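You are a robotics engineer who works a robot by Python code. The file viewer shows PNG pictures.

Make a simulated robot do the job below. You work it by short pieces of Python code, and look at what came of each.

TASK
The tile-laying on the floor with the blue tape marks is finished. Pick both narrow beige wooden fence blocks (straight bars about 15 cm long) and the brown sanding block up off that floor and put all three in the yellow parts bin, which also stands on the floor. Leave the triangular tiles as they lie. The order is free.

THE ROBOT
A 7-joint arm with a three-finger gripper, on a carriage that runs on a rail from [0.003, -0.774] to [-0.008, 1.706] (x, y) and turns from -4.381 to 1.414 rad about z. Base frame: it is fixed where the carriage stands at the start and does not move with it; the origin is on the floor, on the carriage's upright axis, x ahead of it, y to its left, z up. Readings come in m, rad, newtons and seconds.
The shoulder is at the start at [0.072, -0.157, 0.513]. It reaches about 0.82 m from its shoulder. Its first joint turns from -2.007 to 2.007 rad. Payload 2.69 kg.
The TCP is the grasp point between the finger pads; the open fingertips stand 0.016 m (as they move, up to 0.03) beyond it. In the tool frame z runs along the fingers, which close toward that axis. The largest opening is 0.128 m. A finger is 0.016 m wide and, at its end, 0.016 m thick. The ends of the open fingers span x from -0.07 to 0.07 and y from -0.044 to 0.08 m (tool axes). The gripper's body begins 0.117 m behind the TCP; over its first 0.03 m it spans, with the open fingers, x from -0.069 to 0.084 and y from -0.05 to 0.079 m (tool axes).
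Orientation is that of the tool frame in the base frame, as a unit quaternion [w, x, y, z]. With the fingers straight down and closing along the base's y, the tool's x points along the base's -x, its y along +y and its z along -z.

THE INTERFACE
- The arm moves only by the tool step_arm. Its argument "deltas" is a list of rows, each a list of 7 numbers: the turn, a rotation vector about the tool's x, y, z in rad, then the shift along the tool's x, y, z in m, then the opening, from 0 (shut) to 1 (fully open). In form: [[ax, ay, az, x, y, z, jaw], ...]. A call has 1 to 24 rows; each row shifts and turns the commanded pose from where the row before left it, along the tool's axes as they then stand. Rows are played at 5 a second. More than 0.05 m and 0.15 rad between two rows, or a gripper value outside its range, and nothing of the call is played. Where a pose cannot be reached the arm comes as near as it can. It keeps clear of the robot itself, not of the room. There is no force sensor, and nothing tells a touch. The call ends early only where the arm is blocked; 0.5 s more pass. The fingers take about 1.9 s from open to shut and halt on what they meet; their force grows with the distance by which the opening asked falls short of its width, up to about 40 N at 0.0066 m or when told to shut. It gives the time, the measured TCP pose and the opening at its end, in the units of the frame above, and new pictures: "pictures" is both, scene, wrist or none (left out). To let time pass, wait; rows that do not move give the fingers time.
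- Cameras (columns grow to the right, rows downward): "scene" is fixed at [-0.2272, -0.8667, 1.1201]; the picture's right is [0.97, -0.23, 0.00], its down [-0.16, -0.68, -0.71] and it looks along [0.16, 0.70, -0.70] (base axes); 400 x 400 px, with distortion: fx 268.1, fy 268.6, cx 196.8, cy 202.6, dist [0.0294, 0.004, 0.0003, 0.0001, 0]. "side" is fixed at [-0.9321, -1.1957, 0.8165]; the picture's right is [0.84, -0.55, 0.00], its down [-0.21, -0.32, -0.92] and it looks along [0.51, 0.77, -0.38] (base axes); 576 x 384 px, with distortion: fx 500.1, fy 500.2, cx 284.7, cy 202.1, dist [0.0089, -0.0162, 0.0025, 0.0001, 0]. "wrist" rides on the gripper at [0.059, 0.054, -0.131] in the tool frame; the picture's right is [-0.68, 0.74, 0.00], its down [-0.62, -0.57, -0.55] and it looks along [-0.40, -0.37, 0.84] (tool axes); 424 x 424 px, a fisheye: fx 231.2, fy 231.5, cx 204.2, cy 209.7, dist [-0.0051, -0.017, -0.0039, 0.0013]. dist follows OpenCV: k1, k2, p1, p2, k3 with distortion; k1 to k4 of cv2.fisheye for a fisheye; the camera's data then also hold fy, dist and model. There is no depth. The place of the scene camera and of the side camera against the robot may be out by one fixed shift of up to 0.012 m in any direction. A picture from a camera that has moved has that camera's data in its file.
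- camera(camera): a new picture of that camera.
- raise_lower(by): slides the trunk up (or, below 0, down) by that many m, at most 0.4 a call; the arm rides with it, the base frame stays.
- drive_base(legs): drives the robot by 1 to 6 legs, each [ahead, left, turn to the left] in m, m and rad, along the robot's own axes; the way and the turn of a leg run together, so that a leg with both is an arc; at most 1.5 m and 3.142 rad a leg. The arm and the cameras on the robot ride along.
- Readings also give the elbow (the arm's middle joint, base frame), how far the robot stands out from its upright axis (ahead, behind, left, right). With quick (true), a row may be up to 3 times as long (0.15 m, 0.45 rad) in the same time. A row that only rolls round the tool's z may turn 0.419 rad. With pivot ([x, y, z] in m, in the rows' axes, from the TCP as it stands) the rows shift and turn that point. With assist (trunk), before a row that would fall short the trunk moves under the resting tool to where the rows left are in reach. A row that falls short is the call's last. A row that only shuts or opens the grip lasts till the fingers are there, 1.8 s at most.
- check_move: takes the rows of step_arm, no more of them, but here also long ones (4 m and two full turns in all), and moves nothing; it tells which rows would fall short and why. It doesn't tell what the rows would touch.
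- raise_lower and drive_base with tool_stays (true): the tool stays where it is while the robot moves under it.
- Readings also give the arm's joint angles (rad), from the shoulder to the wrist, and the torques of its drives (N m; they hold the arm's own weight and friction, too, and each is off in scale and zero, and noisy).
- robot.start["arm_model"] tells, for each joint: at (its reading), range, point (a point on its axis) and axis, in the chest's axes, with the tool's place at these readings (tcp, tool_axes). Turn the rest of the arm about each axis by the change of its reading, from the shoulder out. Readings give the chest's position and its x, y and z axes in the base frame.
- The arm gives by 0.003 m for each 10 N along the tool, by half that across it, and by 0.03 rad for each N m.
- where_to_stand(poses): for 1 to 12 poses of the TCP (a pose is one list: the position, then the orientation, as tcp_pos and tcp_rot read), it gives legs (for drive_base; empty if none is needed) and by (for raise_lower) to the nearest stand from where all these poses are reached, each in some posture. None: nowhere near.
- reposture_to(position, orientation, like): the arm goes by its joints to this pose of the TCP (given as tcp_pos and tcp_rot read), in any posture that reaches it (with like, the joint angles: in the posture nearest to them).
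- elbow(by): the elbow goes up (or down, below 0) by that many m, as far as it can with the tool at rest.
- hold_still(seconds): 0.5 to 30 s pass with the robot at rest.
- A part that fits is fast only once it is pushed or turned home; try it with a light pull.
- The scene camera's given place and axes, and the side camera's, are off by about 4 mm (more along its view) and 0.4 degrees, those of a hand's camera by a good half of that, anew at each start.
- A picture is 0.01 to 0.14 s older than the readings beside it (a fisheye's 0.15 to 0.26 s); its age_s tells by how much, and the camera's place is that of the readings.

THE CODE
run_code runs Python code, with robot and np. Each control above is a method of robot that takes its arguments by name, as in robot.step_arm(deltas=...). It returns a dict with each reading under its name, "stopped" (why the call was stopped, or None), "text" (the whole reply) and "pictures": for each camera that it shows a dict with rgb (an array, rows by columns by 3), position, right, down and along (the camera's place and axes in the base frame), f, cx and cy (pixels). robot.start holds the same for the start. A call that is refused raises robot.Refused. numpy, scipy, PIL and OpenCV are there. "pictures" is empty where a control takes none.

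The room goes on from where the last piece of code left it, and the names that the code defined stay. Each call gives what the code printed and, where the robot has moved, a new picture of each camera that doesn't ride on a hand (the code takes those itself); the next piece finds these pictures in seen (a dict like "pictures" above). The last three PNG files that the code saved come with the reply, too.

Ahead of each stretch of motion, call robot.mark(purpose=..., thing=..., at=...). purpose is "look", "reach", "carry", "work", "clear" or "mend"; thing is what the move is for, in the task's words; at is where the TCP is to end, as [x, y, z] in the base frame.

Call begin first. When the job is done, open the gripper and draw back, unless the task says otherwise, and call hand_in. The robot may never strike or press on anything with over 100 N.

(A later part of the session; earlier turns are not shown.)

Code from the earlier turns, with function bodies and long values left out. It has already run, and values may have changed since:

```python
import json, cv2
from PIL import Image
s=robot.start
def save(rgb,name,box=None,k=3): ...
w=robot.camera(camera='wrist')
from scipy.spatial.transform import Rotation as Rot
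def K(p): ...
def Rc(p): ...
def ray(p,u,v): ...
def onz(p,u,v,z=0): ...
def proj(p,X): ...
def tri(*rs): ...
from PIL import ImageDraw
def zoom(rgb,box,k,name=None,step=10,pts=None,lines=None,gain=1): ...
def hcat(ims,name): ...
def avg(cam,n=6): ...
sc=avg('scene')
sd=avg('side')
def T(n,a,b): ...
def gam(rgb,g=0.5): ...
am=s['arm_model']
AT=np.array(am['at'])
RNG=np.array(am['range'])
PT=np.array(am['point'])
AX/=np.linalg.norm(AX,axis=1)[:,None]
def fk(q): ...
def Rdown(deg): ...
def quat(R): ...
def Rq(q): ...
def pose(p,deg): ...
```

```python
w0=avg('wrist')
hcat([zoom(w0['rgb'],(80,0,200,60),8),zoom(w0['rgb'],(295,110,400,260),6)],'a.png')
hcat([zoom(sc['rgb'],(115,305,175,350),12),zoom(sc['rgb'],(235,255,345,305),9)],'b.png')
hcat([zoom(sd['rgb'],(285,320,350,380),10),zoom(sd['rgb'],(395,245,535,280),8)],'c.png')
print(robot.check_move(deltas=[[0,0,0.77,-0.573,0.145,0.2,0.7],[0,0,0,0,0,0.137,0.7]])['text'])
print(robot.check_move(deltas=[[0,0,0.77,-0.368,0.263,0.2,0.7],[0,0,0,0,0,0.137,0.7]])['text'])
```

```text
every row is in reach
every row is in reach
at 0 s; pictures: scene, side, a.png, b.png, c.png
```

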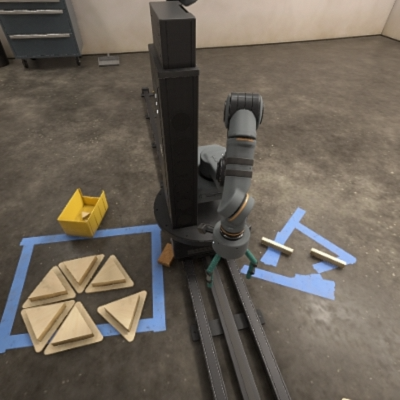

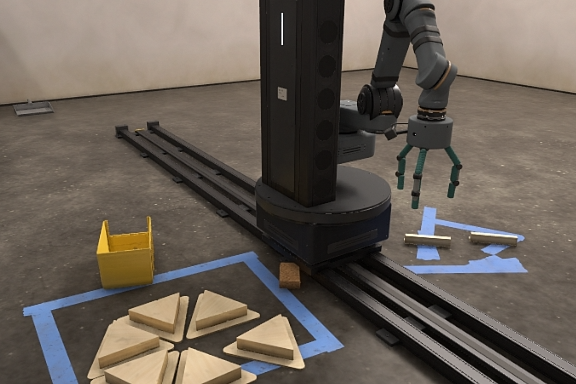

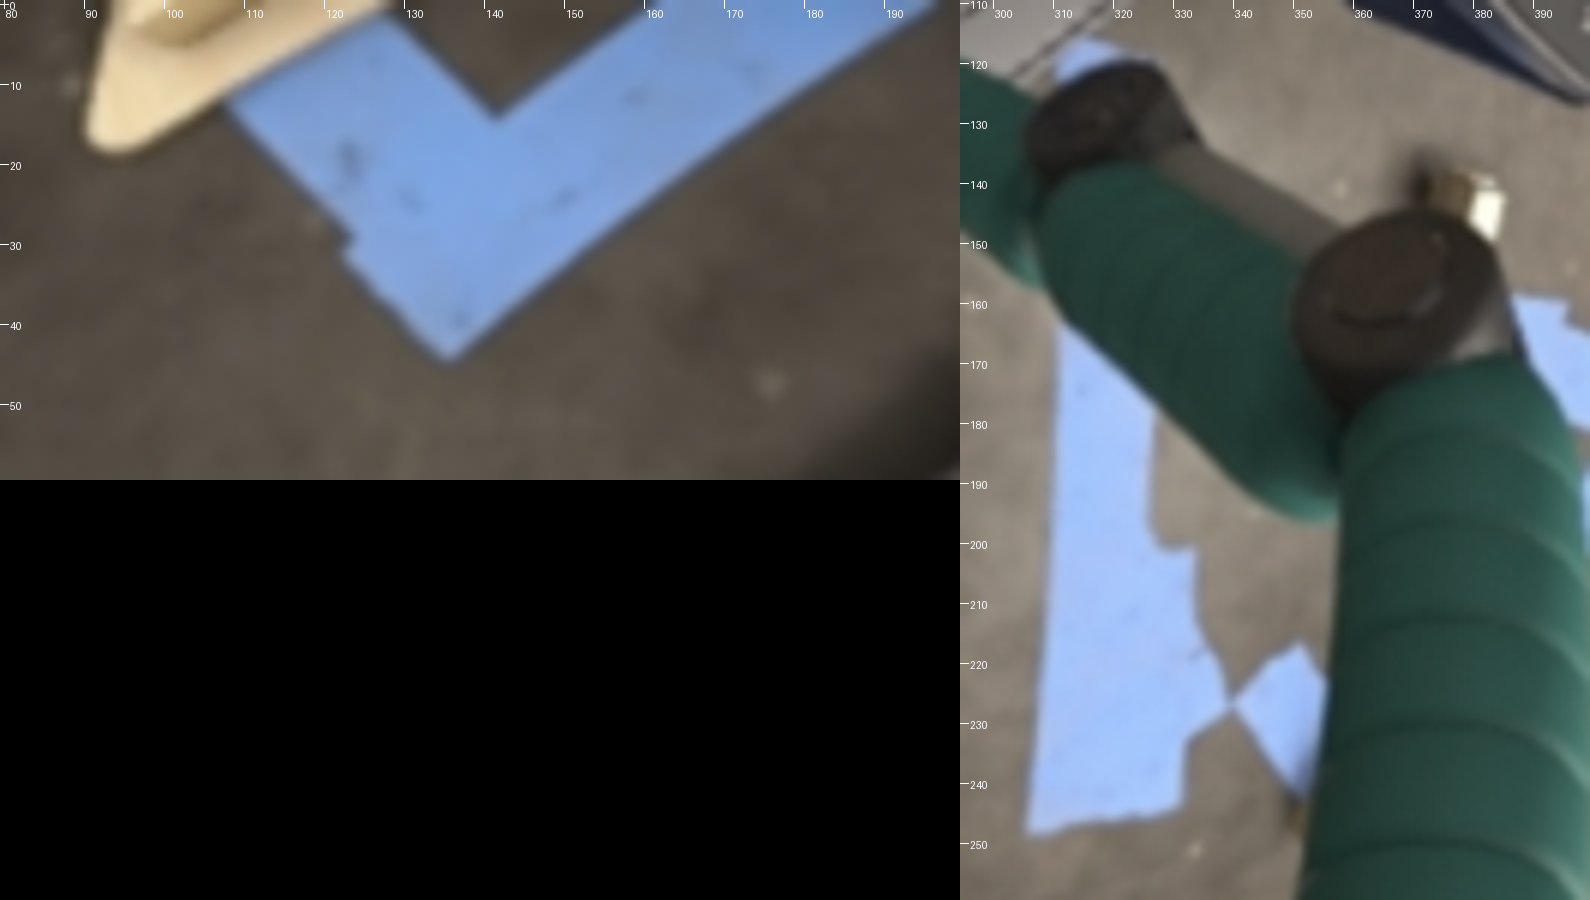

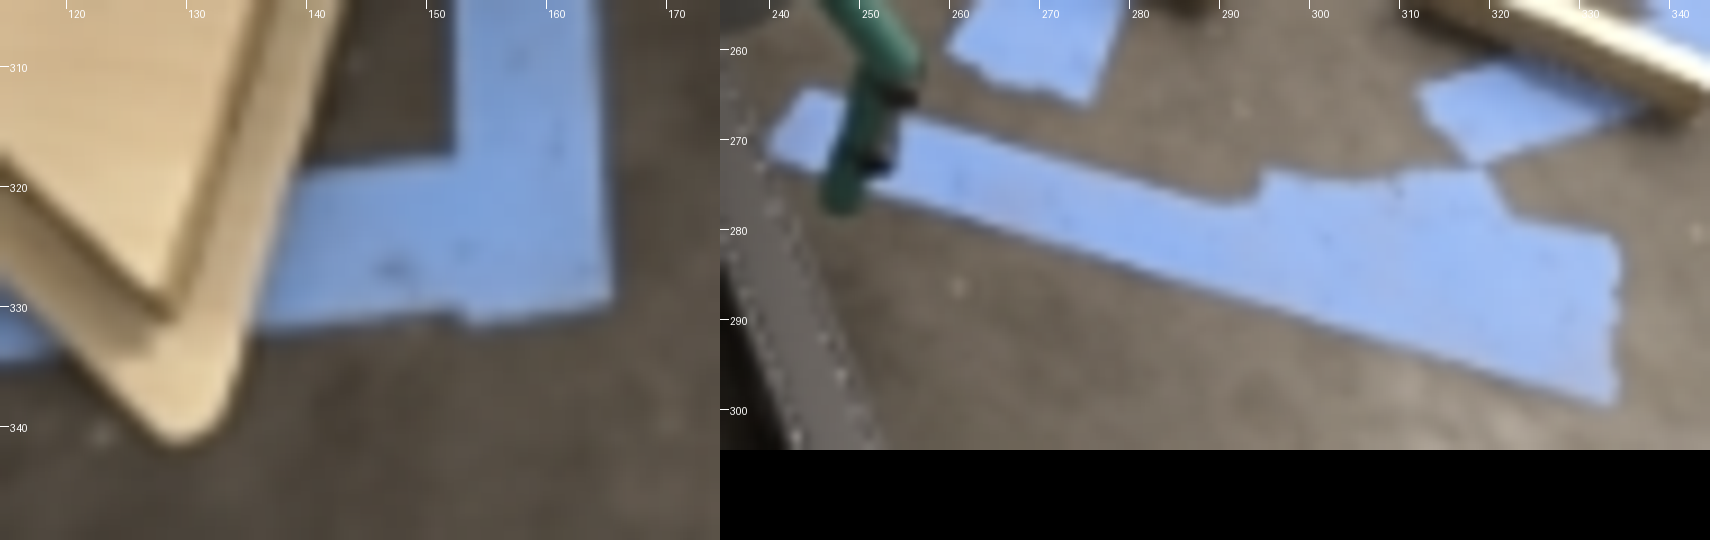

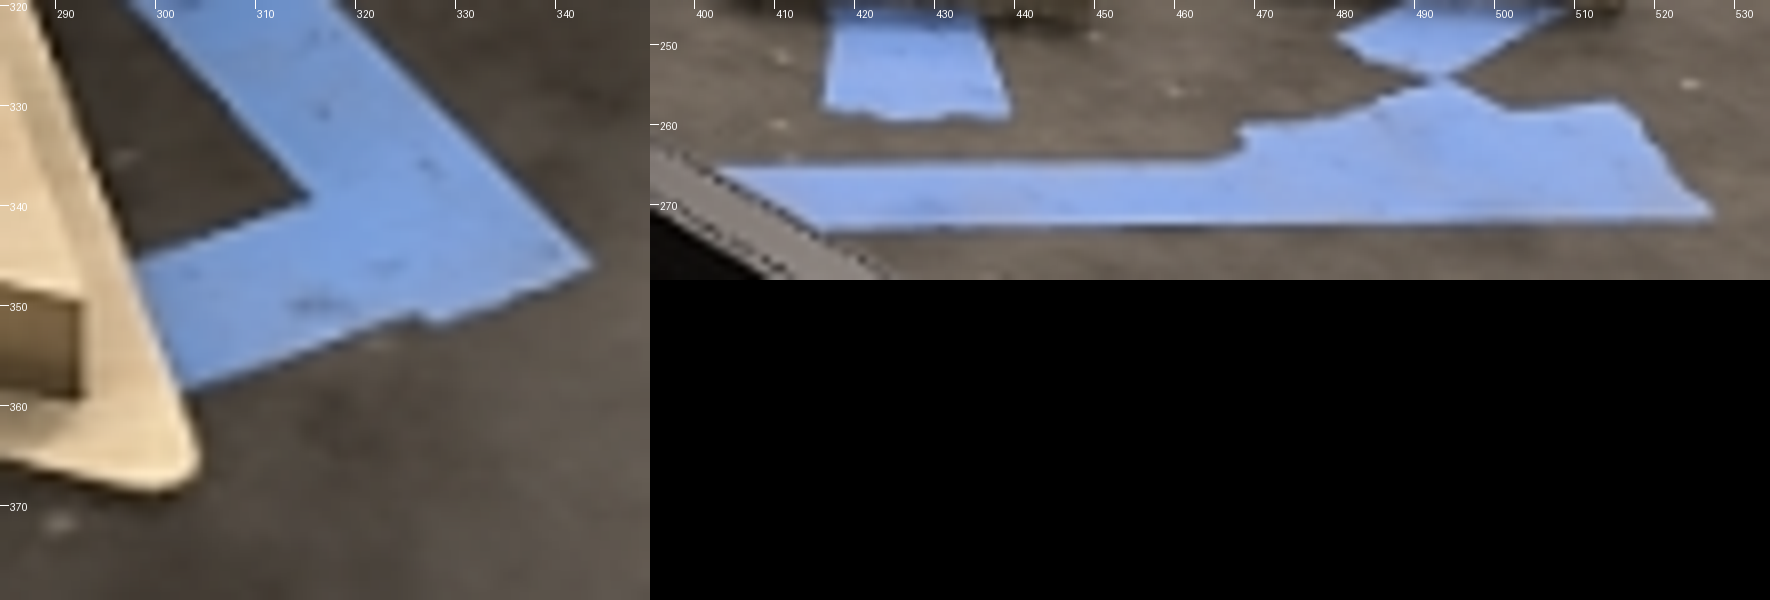

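```python
from scipy.optimize import least_squares
def adj(p,dp,dr,local=False):
    q=dict(p);R=Rc(p)
    if local: q['position']=p['position']+R@dp; R2=R@Rot.from_rotvec(dr).as_matrix()
    else: q['position']=p['position']+dp; R2=Rot.from_rotvec(dr).as_matrix()@R
    q['right'],q['down'],q['along']=R2.T; return q
W={'w0':w0}
FP=[dict(sc=(165.6,329.7),sd=(344.2,346.0),w0=(135.5,45.0)),
dict(sc=(152.6,317.4),sd=(315.8,339.3),w0=(141.6,14.8)),
dict(sc=(334.0,299.7),sd=(528,271.5),w0=(305.3,248.8)),
dict(sc=(318.8,272.8),sd=(492.7,254.3),w0=(339.8,227)),
dict(sc=(311.8,264.2),sd=(479.8,248.8),w0=(351.3,216.3)),
dict(sc=(294.8,273.2),sd=(467.5,260.2),w0=(334,200.5)),
dict(sc=(259.6,260),sd=(415.8,258)),dict(sc=(275.5,266.3),sd=(439.7,259))]
GP=[dict(sc=(56.8,219.3),sd=(96.3,253)),dict(sc=(86.8,221.3),sd=(150.2,248)),dict(sc=(77.3,187.8),sd=(103,220)),dict(sc=(103,189.5),sd=(149.7,215.8))]
t0=np.array(s['tcp_pos']);R0=Rq(s['tcp_rot'])
KP=[(t0+R0@[.0624,-.036,.016],dict(sd=(414.3,207.4),sc=(209,285.6))),(t0+R0@[-.0624,-.036,.016],dict(sd=(450,196.4),sc=(248,276.6))),(t0+R0@[0,.072,.016],dict(sd=(399.9,188.0)))]
def cams(x):
    c=dict(sc=adj(sc,x[0:3]+x[3:6],x[6:9]),sd=adj(sd,x[0:3]+x[9:12],x[12:15]))
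    for k,p in W.items(): c[k]=adj(p,x[15:18],x[18:21],True)
    return c
def BA():
    global XC,C
    def res(x):
        c=cams(x);r=list(x[0:3]/.007)+list(x[3:6]/.004)+list(x[6:9]/.006)+list(x[9:12]/.004)+list(x[12:15]/.006)+list(x[15:18]/.002)+list(x[18:21]/.004)
        i=21
        for o in FP:
            X=[x[i],x[i+1],.0005];i+=2
            for k,v in o.items(): r+=list((proj(c[k],X)[0]-v)/.5)
        for o in GP:
            X=x[i:i+3];i+=3
            for k,v in o.items(): r+=list((proj(c[k],X)[0]-v)/.7)
        for X,o in KP:
            for k,v in o.items(): r+=list((proj(c[k],X)[0]-v)/.8)
        return np.array(r)
    c0=cams(np.zeros(21))
    x0=np.r_[np.zeros(21),np.concatenate([onz(c0[list(o)[0]],*o[list(o)[0]])[:2] for o in FP]),np.concatenate([tri(*[ray(c0[k],*v) for k,v in o.items()])[0] for o in GP])]
    r=least_squares(res,x0,x_scale=.005);XC=r.x[:21];C=cams(r.x);print(r.cost,XC,np.abs(r.fun).max());return r
r=BA()
def T(n,a,b):
    X,e=tri(ray(C['sc'],*a),ray(C['sd'],*b)); print(n,X,np.round(e,4)); return X
aL=T('barA L',(261.8,237.6),(404.8,234.2));aR=T('barA R',(292.3,250.0),(450.3,237.4))
bL=T('barB L',(311,248.6),(470.6,232.3));bR=T('barB R',(345.3,263.2),(516.8,236.4))
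kNL=T('blk NL',(157,260.3),(278.7,280.4));kNR=T('blk NR',(168.3,263.6),(299.2,280.2));kFL=T('blk FL',(166.8,242.2),(279.8,262.3))
T('blk NRb',(168.8,266.6),(299.2,288))
BN=np.array([T('bin NL',(56.8,219.3),(96.3,253)),T('bin NR',(86.8,221.3),(150.2,248)),T('bin FR',(103,189.5),(149.7,215.8)),T('bin FL',(77.3,187.8),(103,220))])
T('bin NLb',(66,234),(102.7,289));T('bin NRb',(92.5,237),(152.2,283));T('bin lipL',(82,195.5),(109,235.3))
print(BN.mean(0))
# carriage plate corner: bottom edge height vs x
for z in (.02,.03,.04,.05): print(z,onz(C['sd'],310.5,275,z),onz(C['sd'],293,262.3,z),onz(C['sd'],380.5,250.5,z))
print(onz(C['sc'],85,214,.02))
def ik(p,deg,base,chz,q0):
    bx,by,h=base;Rb=Rot.from_rotvec([0,0,h]).as_matrix()
    pl=Rb.T@(np.array(p)-[bx,by,chz]);Rl=Rb.T@Rdown(deg)
    def f(q):
        t,R,_=fk(q);return np.r_[(t-pl)*10,Rot.from_matrix(R@Rl.T).as_rotvec()*3,(q-q0)*.003]
    r=least_squares(f,np.clip(q0,RNG[:,0]+.01,RNG[:,1]-.01),bounds=(RNG[:,0],RNG[:,1]));return r.x,np.linalg.norm(r.fun[:3])/10
for base in [(0,.3,-1.9),(0,.35,-1.9)]:
  for chz in (.53,.43):
    print(base,chz)
    for p,d in [([.344,-.163,.034],137),([-.19,-.095,.034],56),([-.19,-.095,.034],236),([-.58,.235,.04],71),([-.58,.235,.22],71)]:
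        print(p,d,*ik(p,d,base,chz,np.array([0,.2,.8,1.5,0,.8,0])))
```

```text
7.418694764107159 [ 0.0029  0.006  -0.006   0.0025  0.0044 -0.0034  0.0018 -0.0067  0.0022 -0.0015 -0.0025  0.0014  0.0007 -0.003  -0.0002 -0.0002 -0.0005 -0.0007
  0.0021 -0.0018  0.0019] 1.1122201824632278
barA L [ 0.2988 -0.0991  0.0337] [0.0004 0.0004]
barA R [ 0.4136 -0.2027  0.0335] [0.0008 0.0008]
barB L [ 0.5062 -0.2153  0.034 ] [0.0011 0.0011]
barB R [ 0.619  -0.3226  0.0319] [0.0006 0.0006]
blk NL [-0.2373 -0.1122  0.0294] [0.0011 0.0011]
blk NR [-0.1872 -0.1445  0.0309] [0.0004 0.0004]
blk FL [-0.1755 -0.0194  0.0293] [0.0011 0.0011]
blk NRb [-0.1863 -0.1435  0.0033] [0.0007 0.0007]
bin NL [-0.6816  0.1616  0.1297] [0.0003 0.0003]
bin NR [-0.5403  0.1184  0.1252] [0.0015 0.0015]
bin FR [-0.4663  0.3334  0.1312] [0.0024 0.0024]
bin FL [-0.6048  0.3823  0.1302] [0.0002 0.0002]
bin NLb [-0.6787  0.1697  0.0055] [0.0007 0.0007]
bin NRb [-0.5449  0.1186  0.0063] [0.0001 0.0001]
bin lipL [-0.5948  0.3768  0.0747] [0.0011 0.0011]
[-0.5733  0.2489  0.1291]
0.02 [-0.1305 -0.1246  0.02  ] [-0.1311 -0.0302  0.02  ] [ 0.1605 -0.1244  0.02  ]
0.03 [-0.1406 -0.1381  0.03  ] [-0.1412 -0.0449  0.03  ] [ 0.1467 -0.1379  0.03  ]
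0.04 [-0.1507 -0.1516  0.04  ] [-0.1513 -0.0596  0.04  ] [ 0.1329 -0.1513  0.04  ]
0.05 [-0.1608 -0.1651  0.05  ] [-0.1614 -0.0743  0.05  ] [ 0.1191 -0.1648  0.05  ]
[-0.5885  0.2828  0.02  ]
(0, 0.3, -1.9) 0.53
[0.344, -0.163, 0.034] 137 [-0.7798 -0.3886  1.47    1.3488 -0.0941  0.3734 -0.0755] 2.8088149775016397e-07
[-0.19, -0.095, 0.034] 56 [-0.2044  0.5666  1.4011  2.1129  0.1089 -0.4308  0.011 ] 8.335090044418454e-07
[-0.19, -0.095, 0.034] 236 [-0.8724  1.4336  1.39    1.7517  1.4224  0.0001  1.4223] 1.2256141748011468e-06
[-0.58, 0.235, 0.04] 71 [ 0.9537  0.3763  1.4786  1.2662 -0.1163  0.4593 -1.444 ] 5.582385333363506e-07
[-0.58, 0.235, 0.22] 71 [ 0.9177  0.4249  0.9375  1.5984 -0.1814  0.7033 -1.5217] 4.0343188682104605e-07
(0, 0.3, -1.9) 0.43
[0.344, -0.163, 0.034] 137 [-0.7445 -0.4366  1.1491  1.5964 -0.1161  0.4585 -0.0847] 2.1064825456318068e-07
[-0.19, -0.095, 0.034] 56 [-0.2109  0.5769  1.0284  2.376   0.0763 -0.3037 -0.0252] 8.801113763646488e-07
[-0.19, -0.095, 0.034] 236 [-0.7139  1.2572  1.0325  2.1091  1.4313  0.0001  1.4312] 1.0877506337999345e-06
[-0.58, 0.235, 0.04] 71 [ 0.916   0.4272  1.1612  1.5121 -0.1382  0.5426 -1.4791] 4.0244787267099495e-07
[-0.58, 0.235, 0.22] 71 [ 0.9458  0.3871  0.705   1.579  -0.2672  1.0016 -1.5977] 5.049902177257023e-07
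(0, 0.35, -1.9) 0.53
[0.344, -0.163, 0.034] 137 [-0.7925 -0.2851  1.548   1.0911 -0.1487  0.5824 -0.2208] 5.997655219894896e-07
[-0.19, -0.095, 0.034] 56 [-0.1809  0.4159  1.3822  1.9641  0.0592 -0.2364  0.0887] 6.628404743876794e-07
[-0.19, -0.095, 0.034] 236 [-0.6415  1.0542  1.39    1.7517  1.4966  0.0001  1.4965] 9.163434548509034e-07
[-0.58, 0.235, 0.04] 71 [ 0.8827  0.3514  1.4829  1.2521 -0.1193  0.4707 -1.3512] 5.511567296212469e-07
[-0.58, 0.235, 0.22] 71 [ 0.8484  0.3978  0.9417  1.5877 -0.1835  0.711  -1.4275] 3.769284597315141e-07
(0, 0.35, -1.9) 0.43
[0.344, -0.163, 0.034] 137 [-0.7462 -0.3473  1.2231  1.3716 -0.1627  0.6345 -0.2188] 2.1526836318105518e-07
[-0.19, -0.095, 0.034] 56 [-0.1807  0.4156  1.0238  2.2158  0.028  -0.1131  0.058 ] 6.952937663313721e-07
[-0.19, -0.095, 0.034] 236 [-0.4485  0.8031  1.0325  2.1091  1.5256  0.0001  1.5256] 6.462864368034129e-07
[-0.58, 0.235, 0.04] 71 [ 0.8467  0.4002  1.1648  1.5011 -0.1404  0.5512 -1.385 ] 3.7857202598470923e-07
[-0.58, 0.235, 0.22] 71 [ 0.8753  0.3615  0.7108  1.5672 -0.2694  1.009  -1.5038] 4.81949242942876e-07
at 0 s; pictures: none, as the robot has not moved
```

```python
ST=s
def curve(P,rad):
    P=[np.array(p,float) for p in P];out=[P[0]]
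    for i in range(1,len(P)-1):
        a,b,c=P[i-1],P[i],P[i+1];r=rad[i-1] if hasattr(rad,'__len__') else rad
        r1=min(r,np.linalg.norm(b-out[-1]));r2=min(r,np.linalg.norm(c-b)*(1 if i==len(P)-2 else .5))
        p0=b+(a-b)/np.linalg.norm(a-b)*r1;p2=b+(c-b)/np.linalg.norm(c-b)*r2
        for t in np.linspace(0,1,25): out.append((1-t)**2*p0+2*t*(1-t)*b+t*t*p2)
    out.append(P[-1]);out=np.array(out)
    S=np.r_[0,np.cumsum(np.linalg.norm(np.diff(out,axis=0),axis=1))]
    return out,S
def psi_of(R): return np.degrees(np.arctan2(R[1,0],R[0,0]))
def ss(x,a,b): x=np.clip((x-a)/(b-a),0,1); return x*x*(3-2*x)
def plan(pts,psi,j0,j1=None,rad=.1,vmax=.047,acc=.016,dec=.012,turn=(0,.9),jaw=(0,.8),st=None):
    st=st or ST;p0=np.array(st['tcp_pos']);R0=Rq(st['tcp_rot']);j1=j0 if j1 is None else j1
    c,S=curve([p0]+list(pts),rad);L=S[-1]
    R1=Rdown(psi);rv=Rot.from_matrix(R0.T@R1).as_rotvec()
    for n in range(1,200):
        v=np.array([min(vmax,acc*(i+1),dec*(n-i)) for i in range(n)])
        if v.sum()<L: continue
        u=np.cumsum(v)/v.sum()
        if np.max(np.diff(np.r_[0,ss(u,*turn)]))*np.linalg.norm(rv)<.145: break
    rows=[];p=p0;R=R0;poses=[]
    for x in u:
        q=np.array([np.interp(x*L,S,c[:,k]) for k in range(3)]);Rn=R0@Rot.from_rotvec(rv*ss(x,*turn)).as_matrix()
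        rows.append([float(a) for a in np.r_[Rot.from_matrix(R.T@Rn).as_rotvec(),R.T@(q-p),j0+(j1-j0)*ss(x,*jaw)]]);p=q;R=Rn;poses.append(q)
    return rows
def brief(r): print('t',r['clock'],'tcp',r['tcp_pos'],'psi %.1f'%psi_of(Rq(r['tcp_rot'])),'z',Rq(r['tcp_rot'])[:,2],'w',r['gripper_width'],'\n q',r['joint angles'],'tau',r['joint torques'],'base',r['robot x, y, heading'],'chest',r['chest position'],'stopped',r['stopped'])
def play(rows,**k):
    global ST
    for i in range(0,len(rows),24):
        ST=robot.step_arm(deltas=rows[i:i+24],**k);brief(ST)
        if ST['stopped']: print(ST['text']);return False
    return True
def U(d): return np.array([np.cos(np.radians(d)),np.sin(np.radians(d)),0])
cB=(bL+bR)/2;psB=136.4
gB=cB-.006*U(psB-90);gB[2]=.035
pre=gB+[0,0,.085]
rows=plan([gB+[0,0,.17],pre],psB,1,.6,rad=.12)
print(len(rows),gB);chk=robot.check_move(deltas=rows+[[0,0,0,0,0,.085,.6]])['text'];print(chk)
if chk.startswith('every'):
    robot.mark(purpose='reach',thing='far beige fence block',at=[float(a) for a in gB])
    play(rows)
    w1=avg('wrist');zoom(w1['rgb'],(40,40,400,400),4,'a.png',step=20)
```

```text
17 [ 0.5584 -0.2733  0.035 ]
every row is in reach
t 3.9 tcp [0.5578, -0.2724, 0.1215] psi 136.5 z [-0.0019  0.0007 -1.    ] w 0.077 
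 q [0.311, 0.26, 1.232, 1.461, -0.131, 0.524, 0.054] tau [0.76, -0.72, -17.01, -2.92, 0.07, -0.1, 0.03] base [-0.0042, 0.0028, -0.003] chest [-0.0005, 0.0008, 0.5324] stopped None
at 4 s; pictures: scene, side, a.png
```

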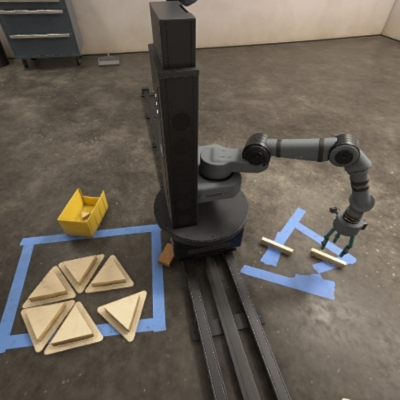

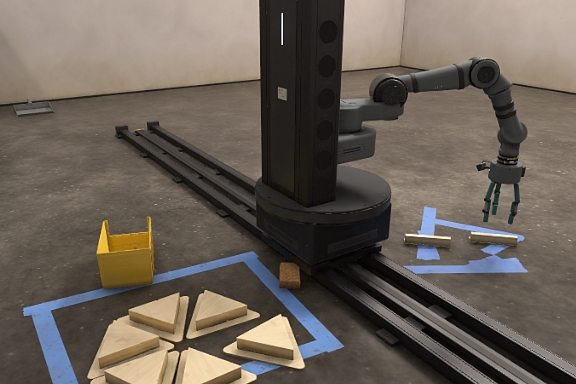

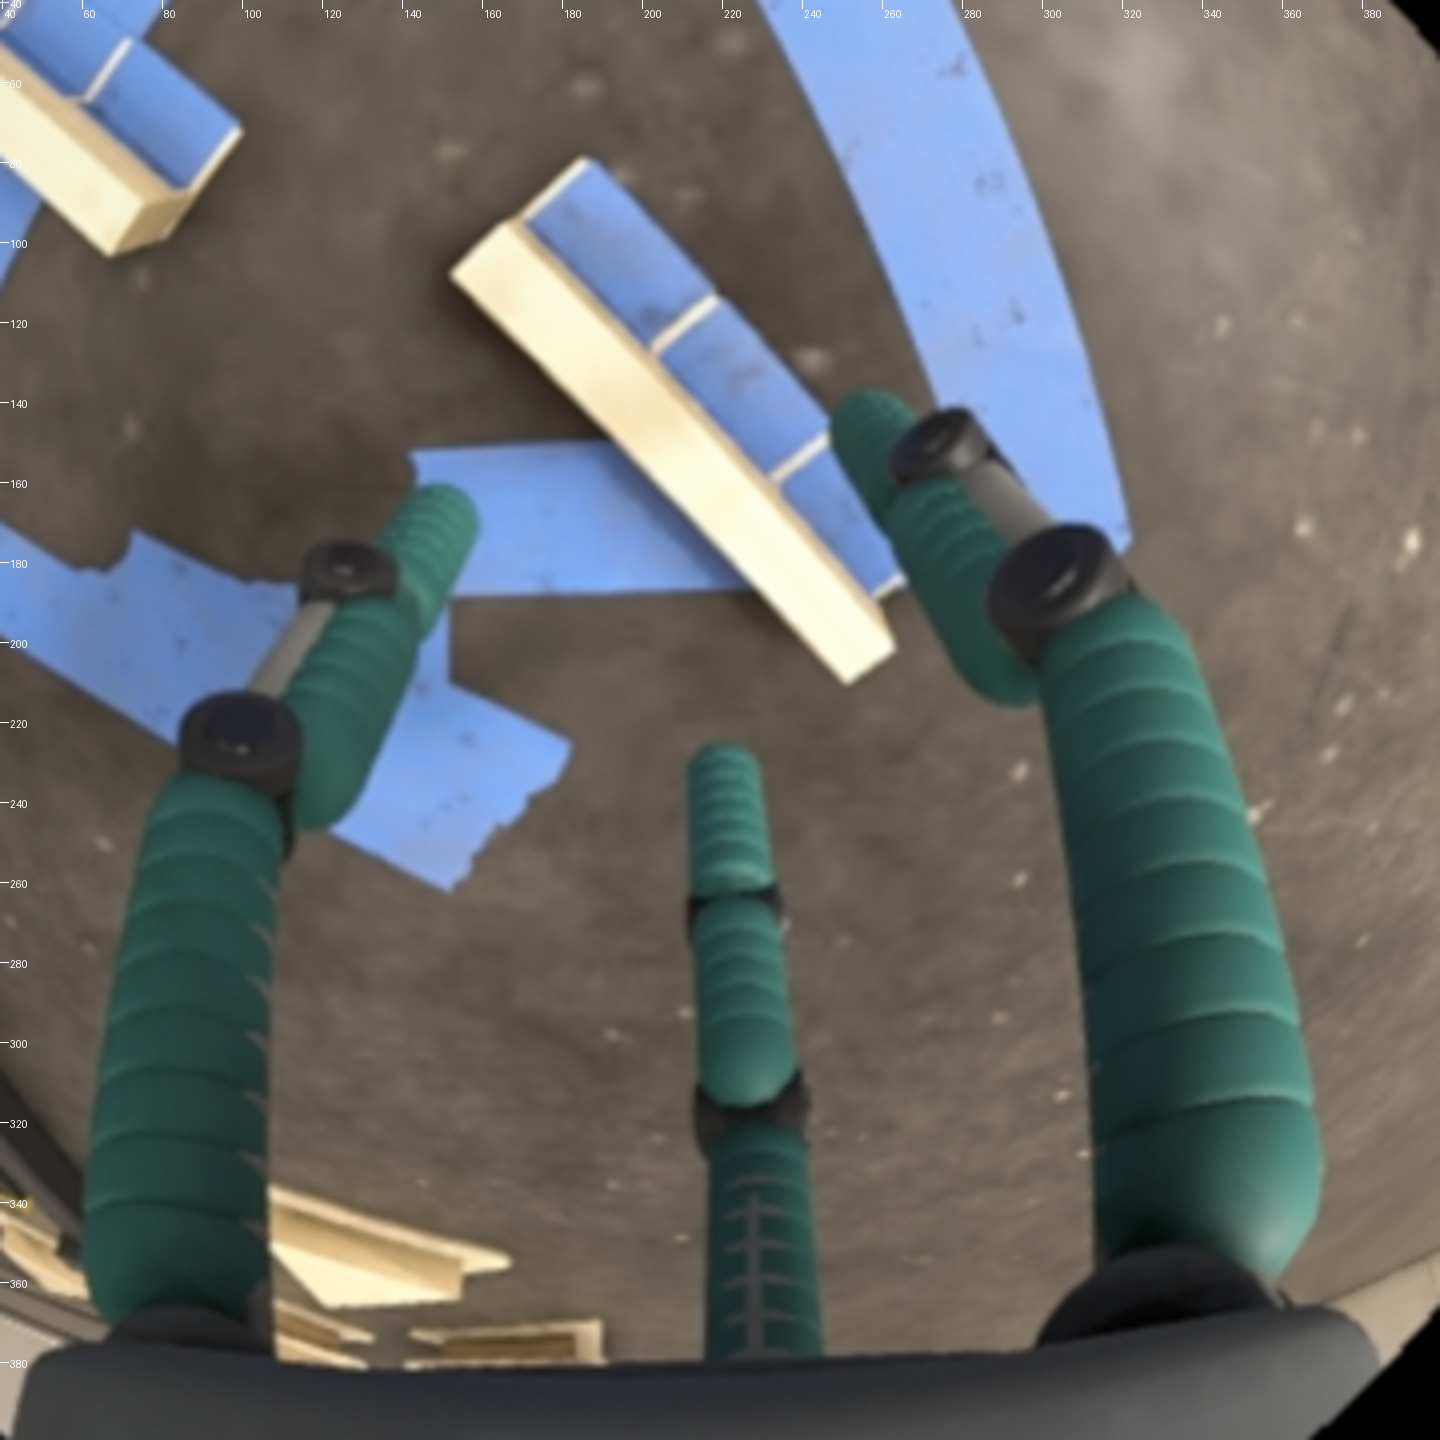

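```python
zoom(w1['rgb'],(0,0,120,115),10,'a.png',gain=.9)
zoom(w1['rgb'],(140,68,280,220),9,'b.png',gain=.9)
sd1=avg('side');sc1=avg('scene')
hcat([zoom(sd1['rgb'],(398,226,420,250),20,step=5),zoom(sd1['rgb'],(462,160,532,252),11),zoom(sc1['rgb'],(256,228,296,260),14,step=5)],'c.png')
```

```text
at 4 s; pictures: a.png, b.png, c.png
```

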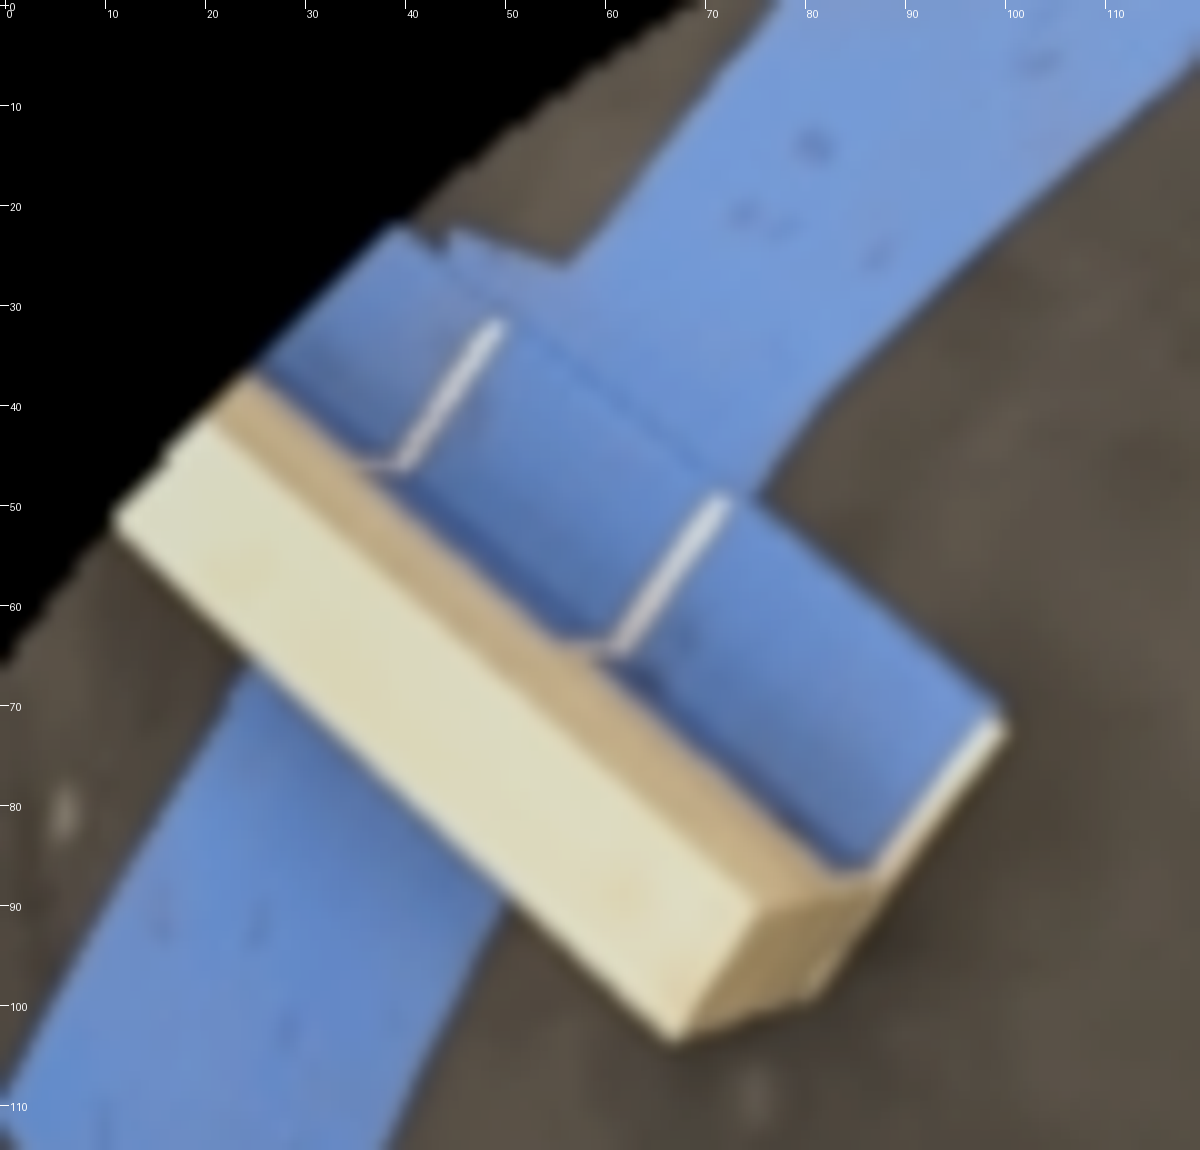

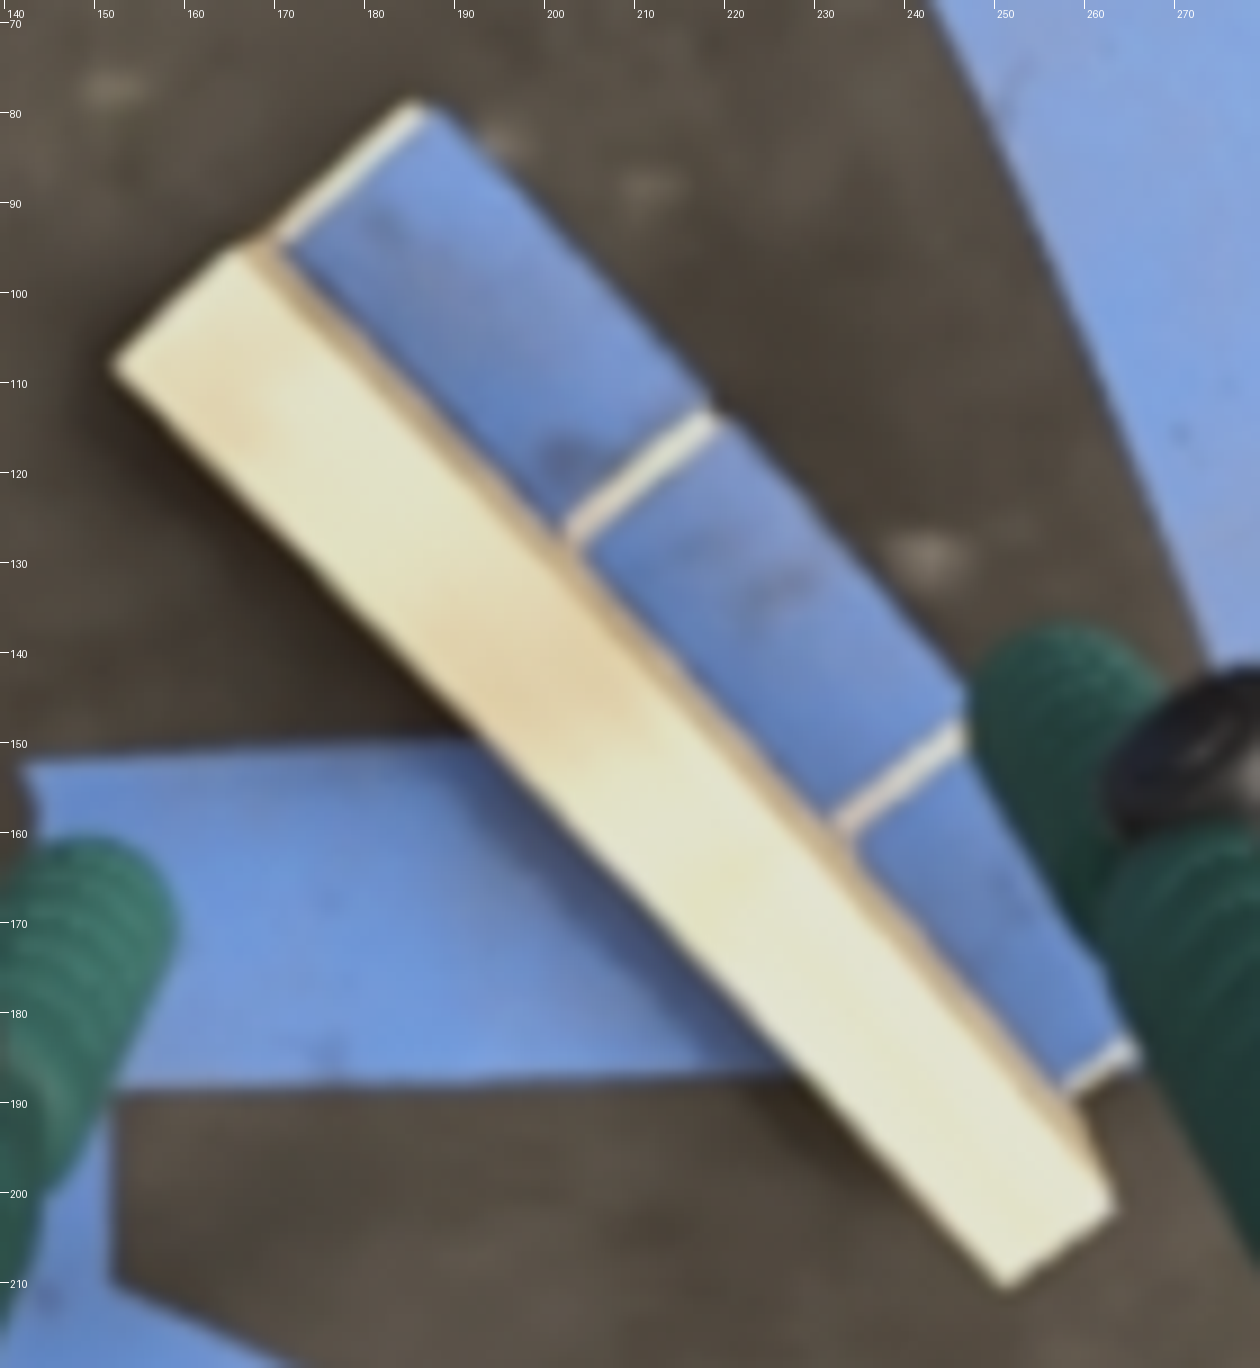

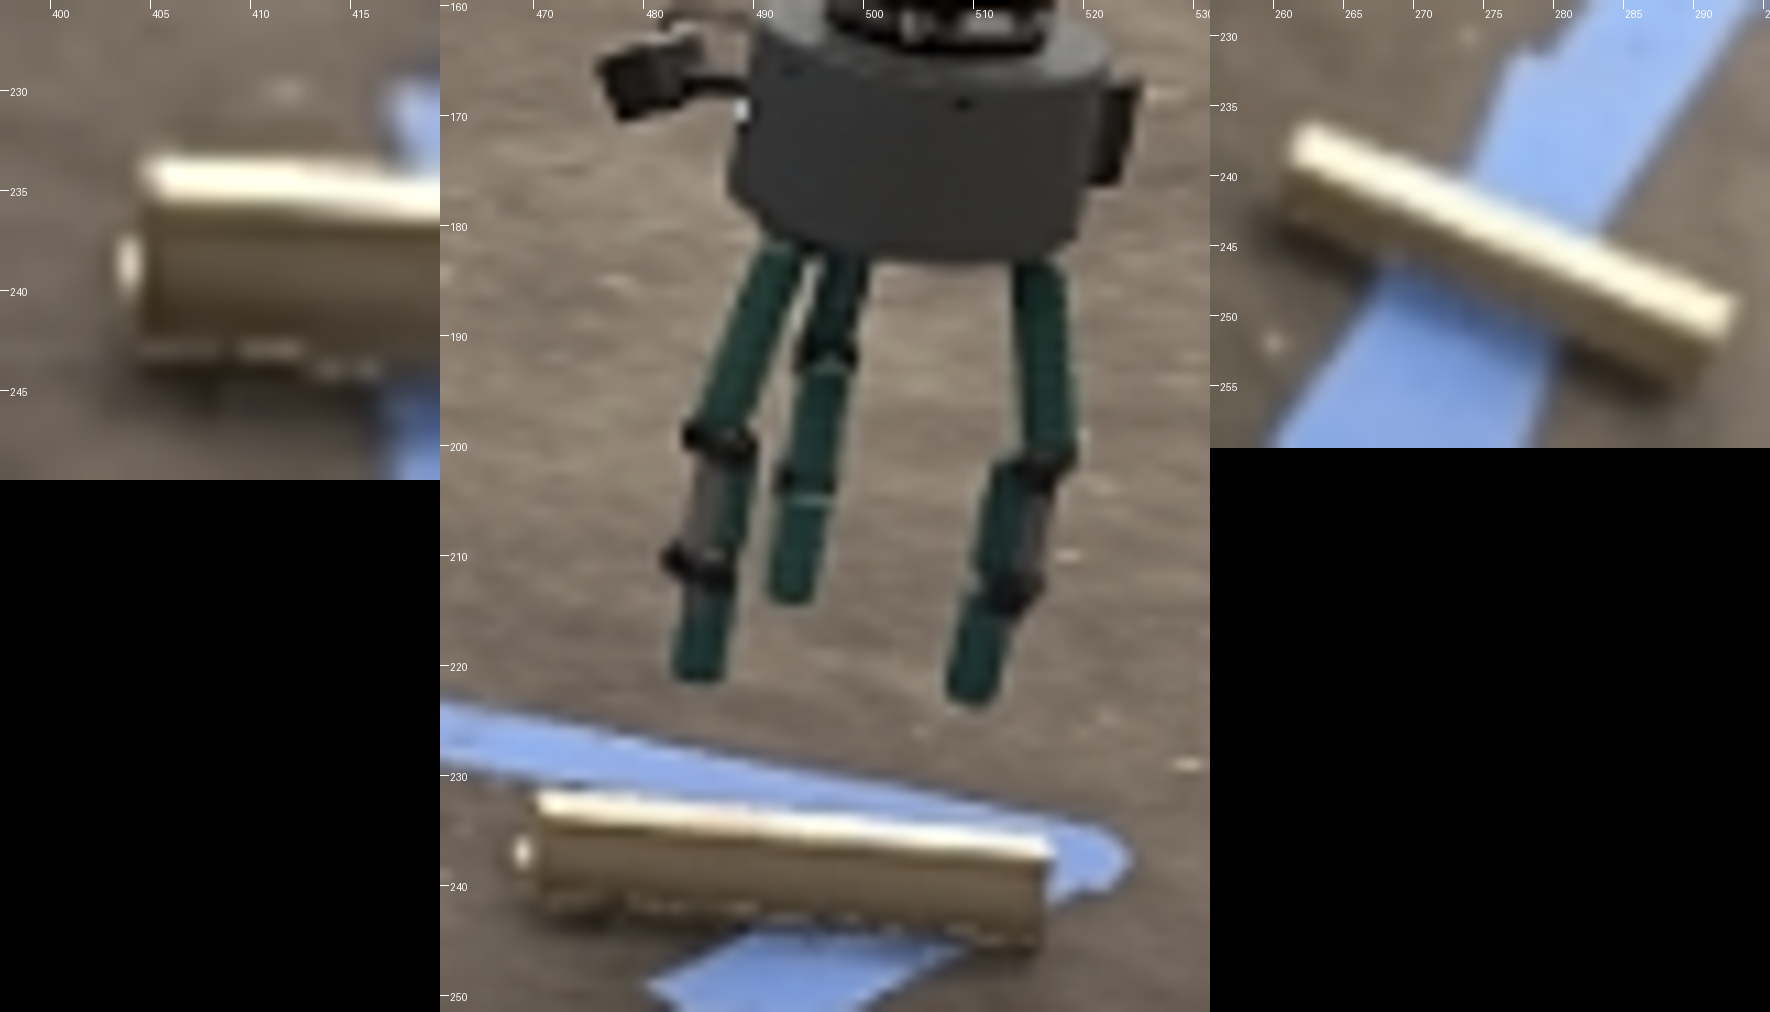

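```python
W['w1']=w1
FP[2]['w1']=(152,262.8);FP[4]['w1']=(141.7,152.3);FP[5]['w1']=(72.3,171.5)
r=BA()
c1=C['w1']
# model: bar frame u along (tool x), v toward flange
def barpts(x,k):
    L,wd,h,fw,ft=x[:5];cx,cy,a=x[5+3*k:8+3*k];u=U(a);v=U(a-90);c=np.array([cx,cy,0]);z=np.array([0,0,1.])
    return lambda su,kind:{'tn':c+su*L/2*u-wd/2*v+h*z,'tf':c+su*L/2*u+wd/2*v+h*z,'bn':c+su*L/2*u-wd/2*v,'fo':c+su*L/2*u+(wd/2+fw)*v+ft*z,'fi':c+su*L/2*u+wd/2*v+ft*z,'tc':c+su*L/2*u+h*z}[kind]
obs=[(1,1,'tn','w1',(151.6,108)),(1,1,'tf','w1',(165.3,94.6)),(1,-1,'tn','w1',(251.2,211)),(1,-1,'tf','w1',(263.8,202)),(1,1,'fo','w1',(185.3,78)),
(0,-1,'tn','w1',(66.6,104)),(0,-1,'tf','w1',(75.3,90)),(0,-1,'bn','w1',(81,99.5)),(0,-1,'fo','w1',(100.2,72)),(0,-1,'fi','w1',(87.8,87.3)),
(0,1,'tc','sc',(261.8,237.6)),(0,1,'tc','sd',(404.8,234.2)),(0,-1,'tc','sc',(292.3,250.0)),(0,-1,'tc','sd',(450.3,237.4)),
(1,1,'tc','sc',(311,248.6)),(1,1,'tc','sd',(470.6,232.3)),(1,-1,'tc','sc',(345.3,263.2)),(1,-1,'tc','sd',(516.8,236.4))]
f=lambda x:np.concatenate([proj(C[c],barpts(x,k)(su,kind))[0]-q for k,su,kind,c,q in obs])
r=least_squares(f,[.154,.018,.033,.022,.003,.356,-.151,137.9,.5626,-.269,136.4]);XB=r.x;print(XB,np.round(r.fun,1))
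t1=np.array(ST['tcp_pos']);R1=Rq(ST['tcp_rot'])
for dz in (.026,.03):
    print(dz,proj(C['sd'],[t1+R1@[.0465*np.cos(a),.0465*np.sin(a),dz] for a in np.radians([-30,90,210])]))
```

```text
10.343539096113968 [-0.0004  0.0071 -0.0034  0.0032  0.0042 -0.0026 -0.0009 -0.0071 -0.0011 -0.0033 -0.0018  0.0014 -0.0015 -0.0035 -0.0036 -0.002  -0.0011 -0.0013
 -0.0003 -0.0035  0.005 ] 1.2515898596551338
[  0.1559   0.0183   0.0325   0.0226   0.003    0.3585  -0.1536 137.2987   0.5659  -0.272  135.3876] [-0.1 -0.1 -0.2  0.  -0.1 -0.1  0.1 -0.1  0.2  0.  -0.  -0.1  0.2  0.1 -0.3 -0.1 -0.4 -0.1  0.3  0.1  0.2  0.  -0.  -0.   0.3  0.3  0.2  0.1  0.5
  0.  -0.1 -0.1  0.4  0.1  0.2 -0.2]
0.026 [[484.2702 220.3489]
 [492.3714 213.2407]
 [508.8931 222.2147]]
0.03 [[484.0891 221.4009]
 [492.1891 214.265 ]
 [508.689  223.2729]]
at 4 s; pictures: none, as the robot has not moved
```

```python
psB=135.4;gB=np.r_[XB[8:10],.038]-.006*U(psB-90)
robot.mark(purpose='reach',thing='far beige fence block',at=[float(a) for a in gB])
rows=plan([gB+[0,0,.04],gB],psB,.6,rad=.03,dec=.009)
if play(rows+[[0,0,0,0,0,0,0]]):
    w2=avg('wrist',3);zoom(w2['rgb'],(40,40,400,400),3,'a.png',step=20)
```

```text
t 5.7 tcp [0.5656, -0.2801, 0.0591] psi 135.1 z [-0.0318 -0.0193 -0.9993] w 0.0807 
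 q [0.326, 0.225, 1.463, 1.199, -0.215, 0.578, 0.147] tau [1.3, -1.06, -14.82, -2.39, 0.12, -0.06, 0.08] base [-0.0042, 0.0027, -0.003] chest [0.0003, -0.0005, 0.532] stopped stopped in row 6: the arm was blocked; the commanded pose is now the measured one
clock: 5.7
tcp_pos: [0.5656, -0.2801, 0.0591]
tcp_rot: [-0.011, 0.382, 0.924, -0.015]
gripper_width: 0.0807
joint angles: [0.326, 0.225, 1.463, 1.199, -0.215, 0.578, 0.147]
joint torques: [1.3, -1.06, -14.82, -2.39, 0.12, -0.06, 0.08]
elbow: [0.4578, -0.2026, 0.5301]
joints allow a turn about the tool's z of: [3.142, -3.142]
trunk travel left (down, up): [-0.151, 0.839]
robot x, y, heading: [-0.0042, 0.0027, -0.003]
stands out: [0.642, 0.218, 1.917, 0.984]
chest position: [0.0003, -0.0005, 0.532]
chest axes: [[1.0, 0.0, 0.0004], [0.0, 1.0, -0.0003], [-0.0004, 0.0003, 1.0]]
stopped in row 6: the arm was blocked; the commanded pose is now the measured one
at 6 s; pictures: scene, side
```

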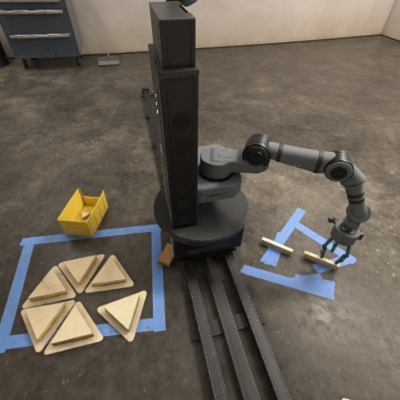

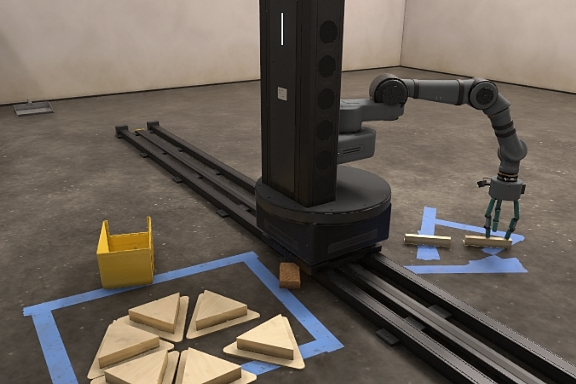

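```python
w2=avg('wrist',4);sd2=avg('side');sc2=avg('scene')
zoom(w2['rgb'],(40,20,400,380),4,'a.png',step=20)
hcat([zoom(sd2['rgb'],(455,175,535,260),11),zoom(sc2['rgb'],(295,220,370,280),12,step=5)],'b.png')
print(rows)
print(w2['position'],w1['position'])
```

```text
[[-6.110575504765636e-05, -0.00014899122599450461, 0.0014915015953116356, -0.001669049278205916, -3.9094847985991845e-05, 0.013033323666621995, 0.6], [-0.0003442408024706095, -0.000839345805602565, 0.00840241161664453, -0.002653166535482337, -5.5576590751975324e-05, 0.026141973677006568, 0.6], [-0.0002863914503703144, -0.0006982945104227781, 0.006990394027171406, -0.0010991208856923665, -1.3582131482671774e-05, 0.022144155839882506, 0.6], [-6.692624139893973e-05, -0.00016318303815173363, 0.001633571105321886, -0.00015799762664938944, -9.967321064122623e-07, 0.014780950403974674, 0.6], [0.0, 0.0, 0.0, -3.141187314287846e-22, -8.504138127656952e-22, 0.00739114682503219, 0.6]]
[ 0.566  -0.1972  0.1892] [ 0.5545 -0.1934  0.2518]
at 6 s; pictures: a.png, b.png
```

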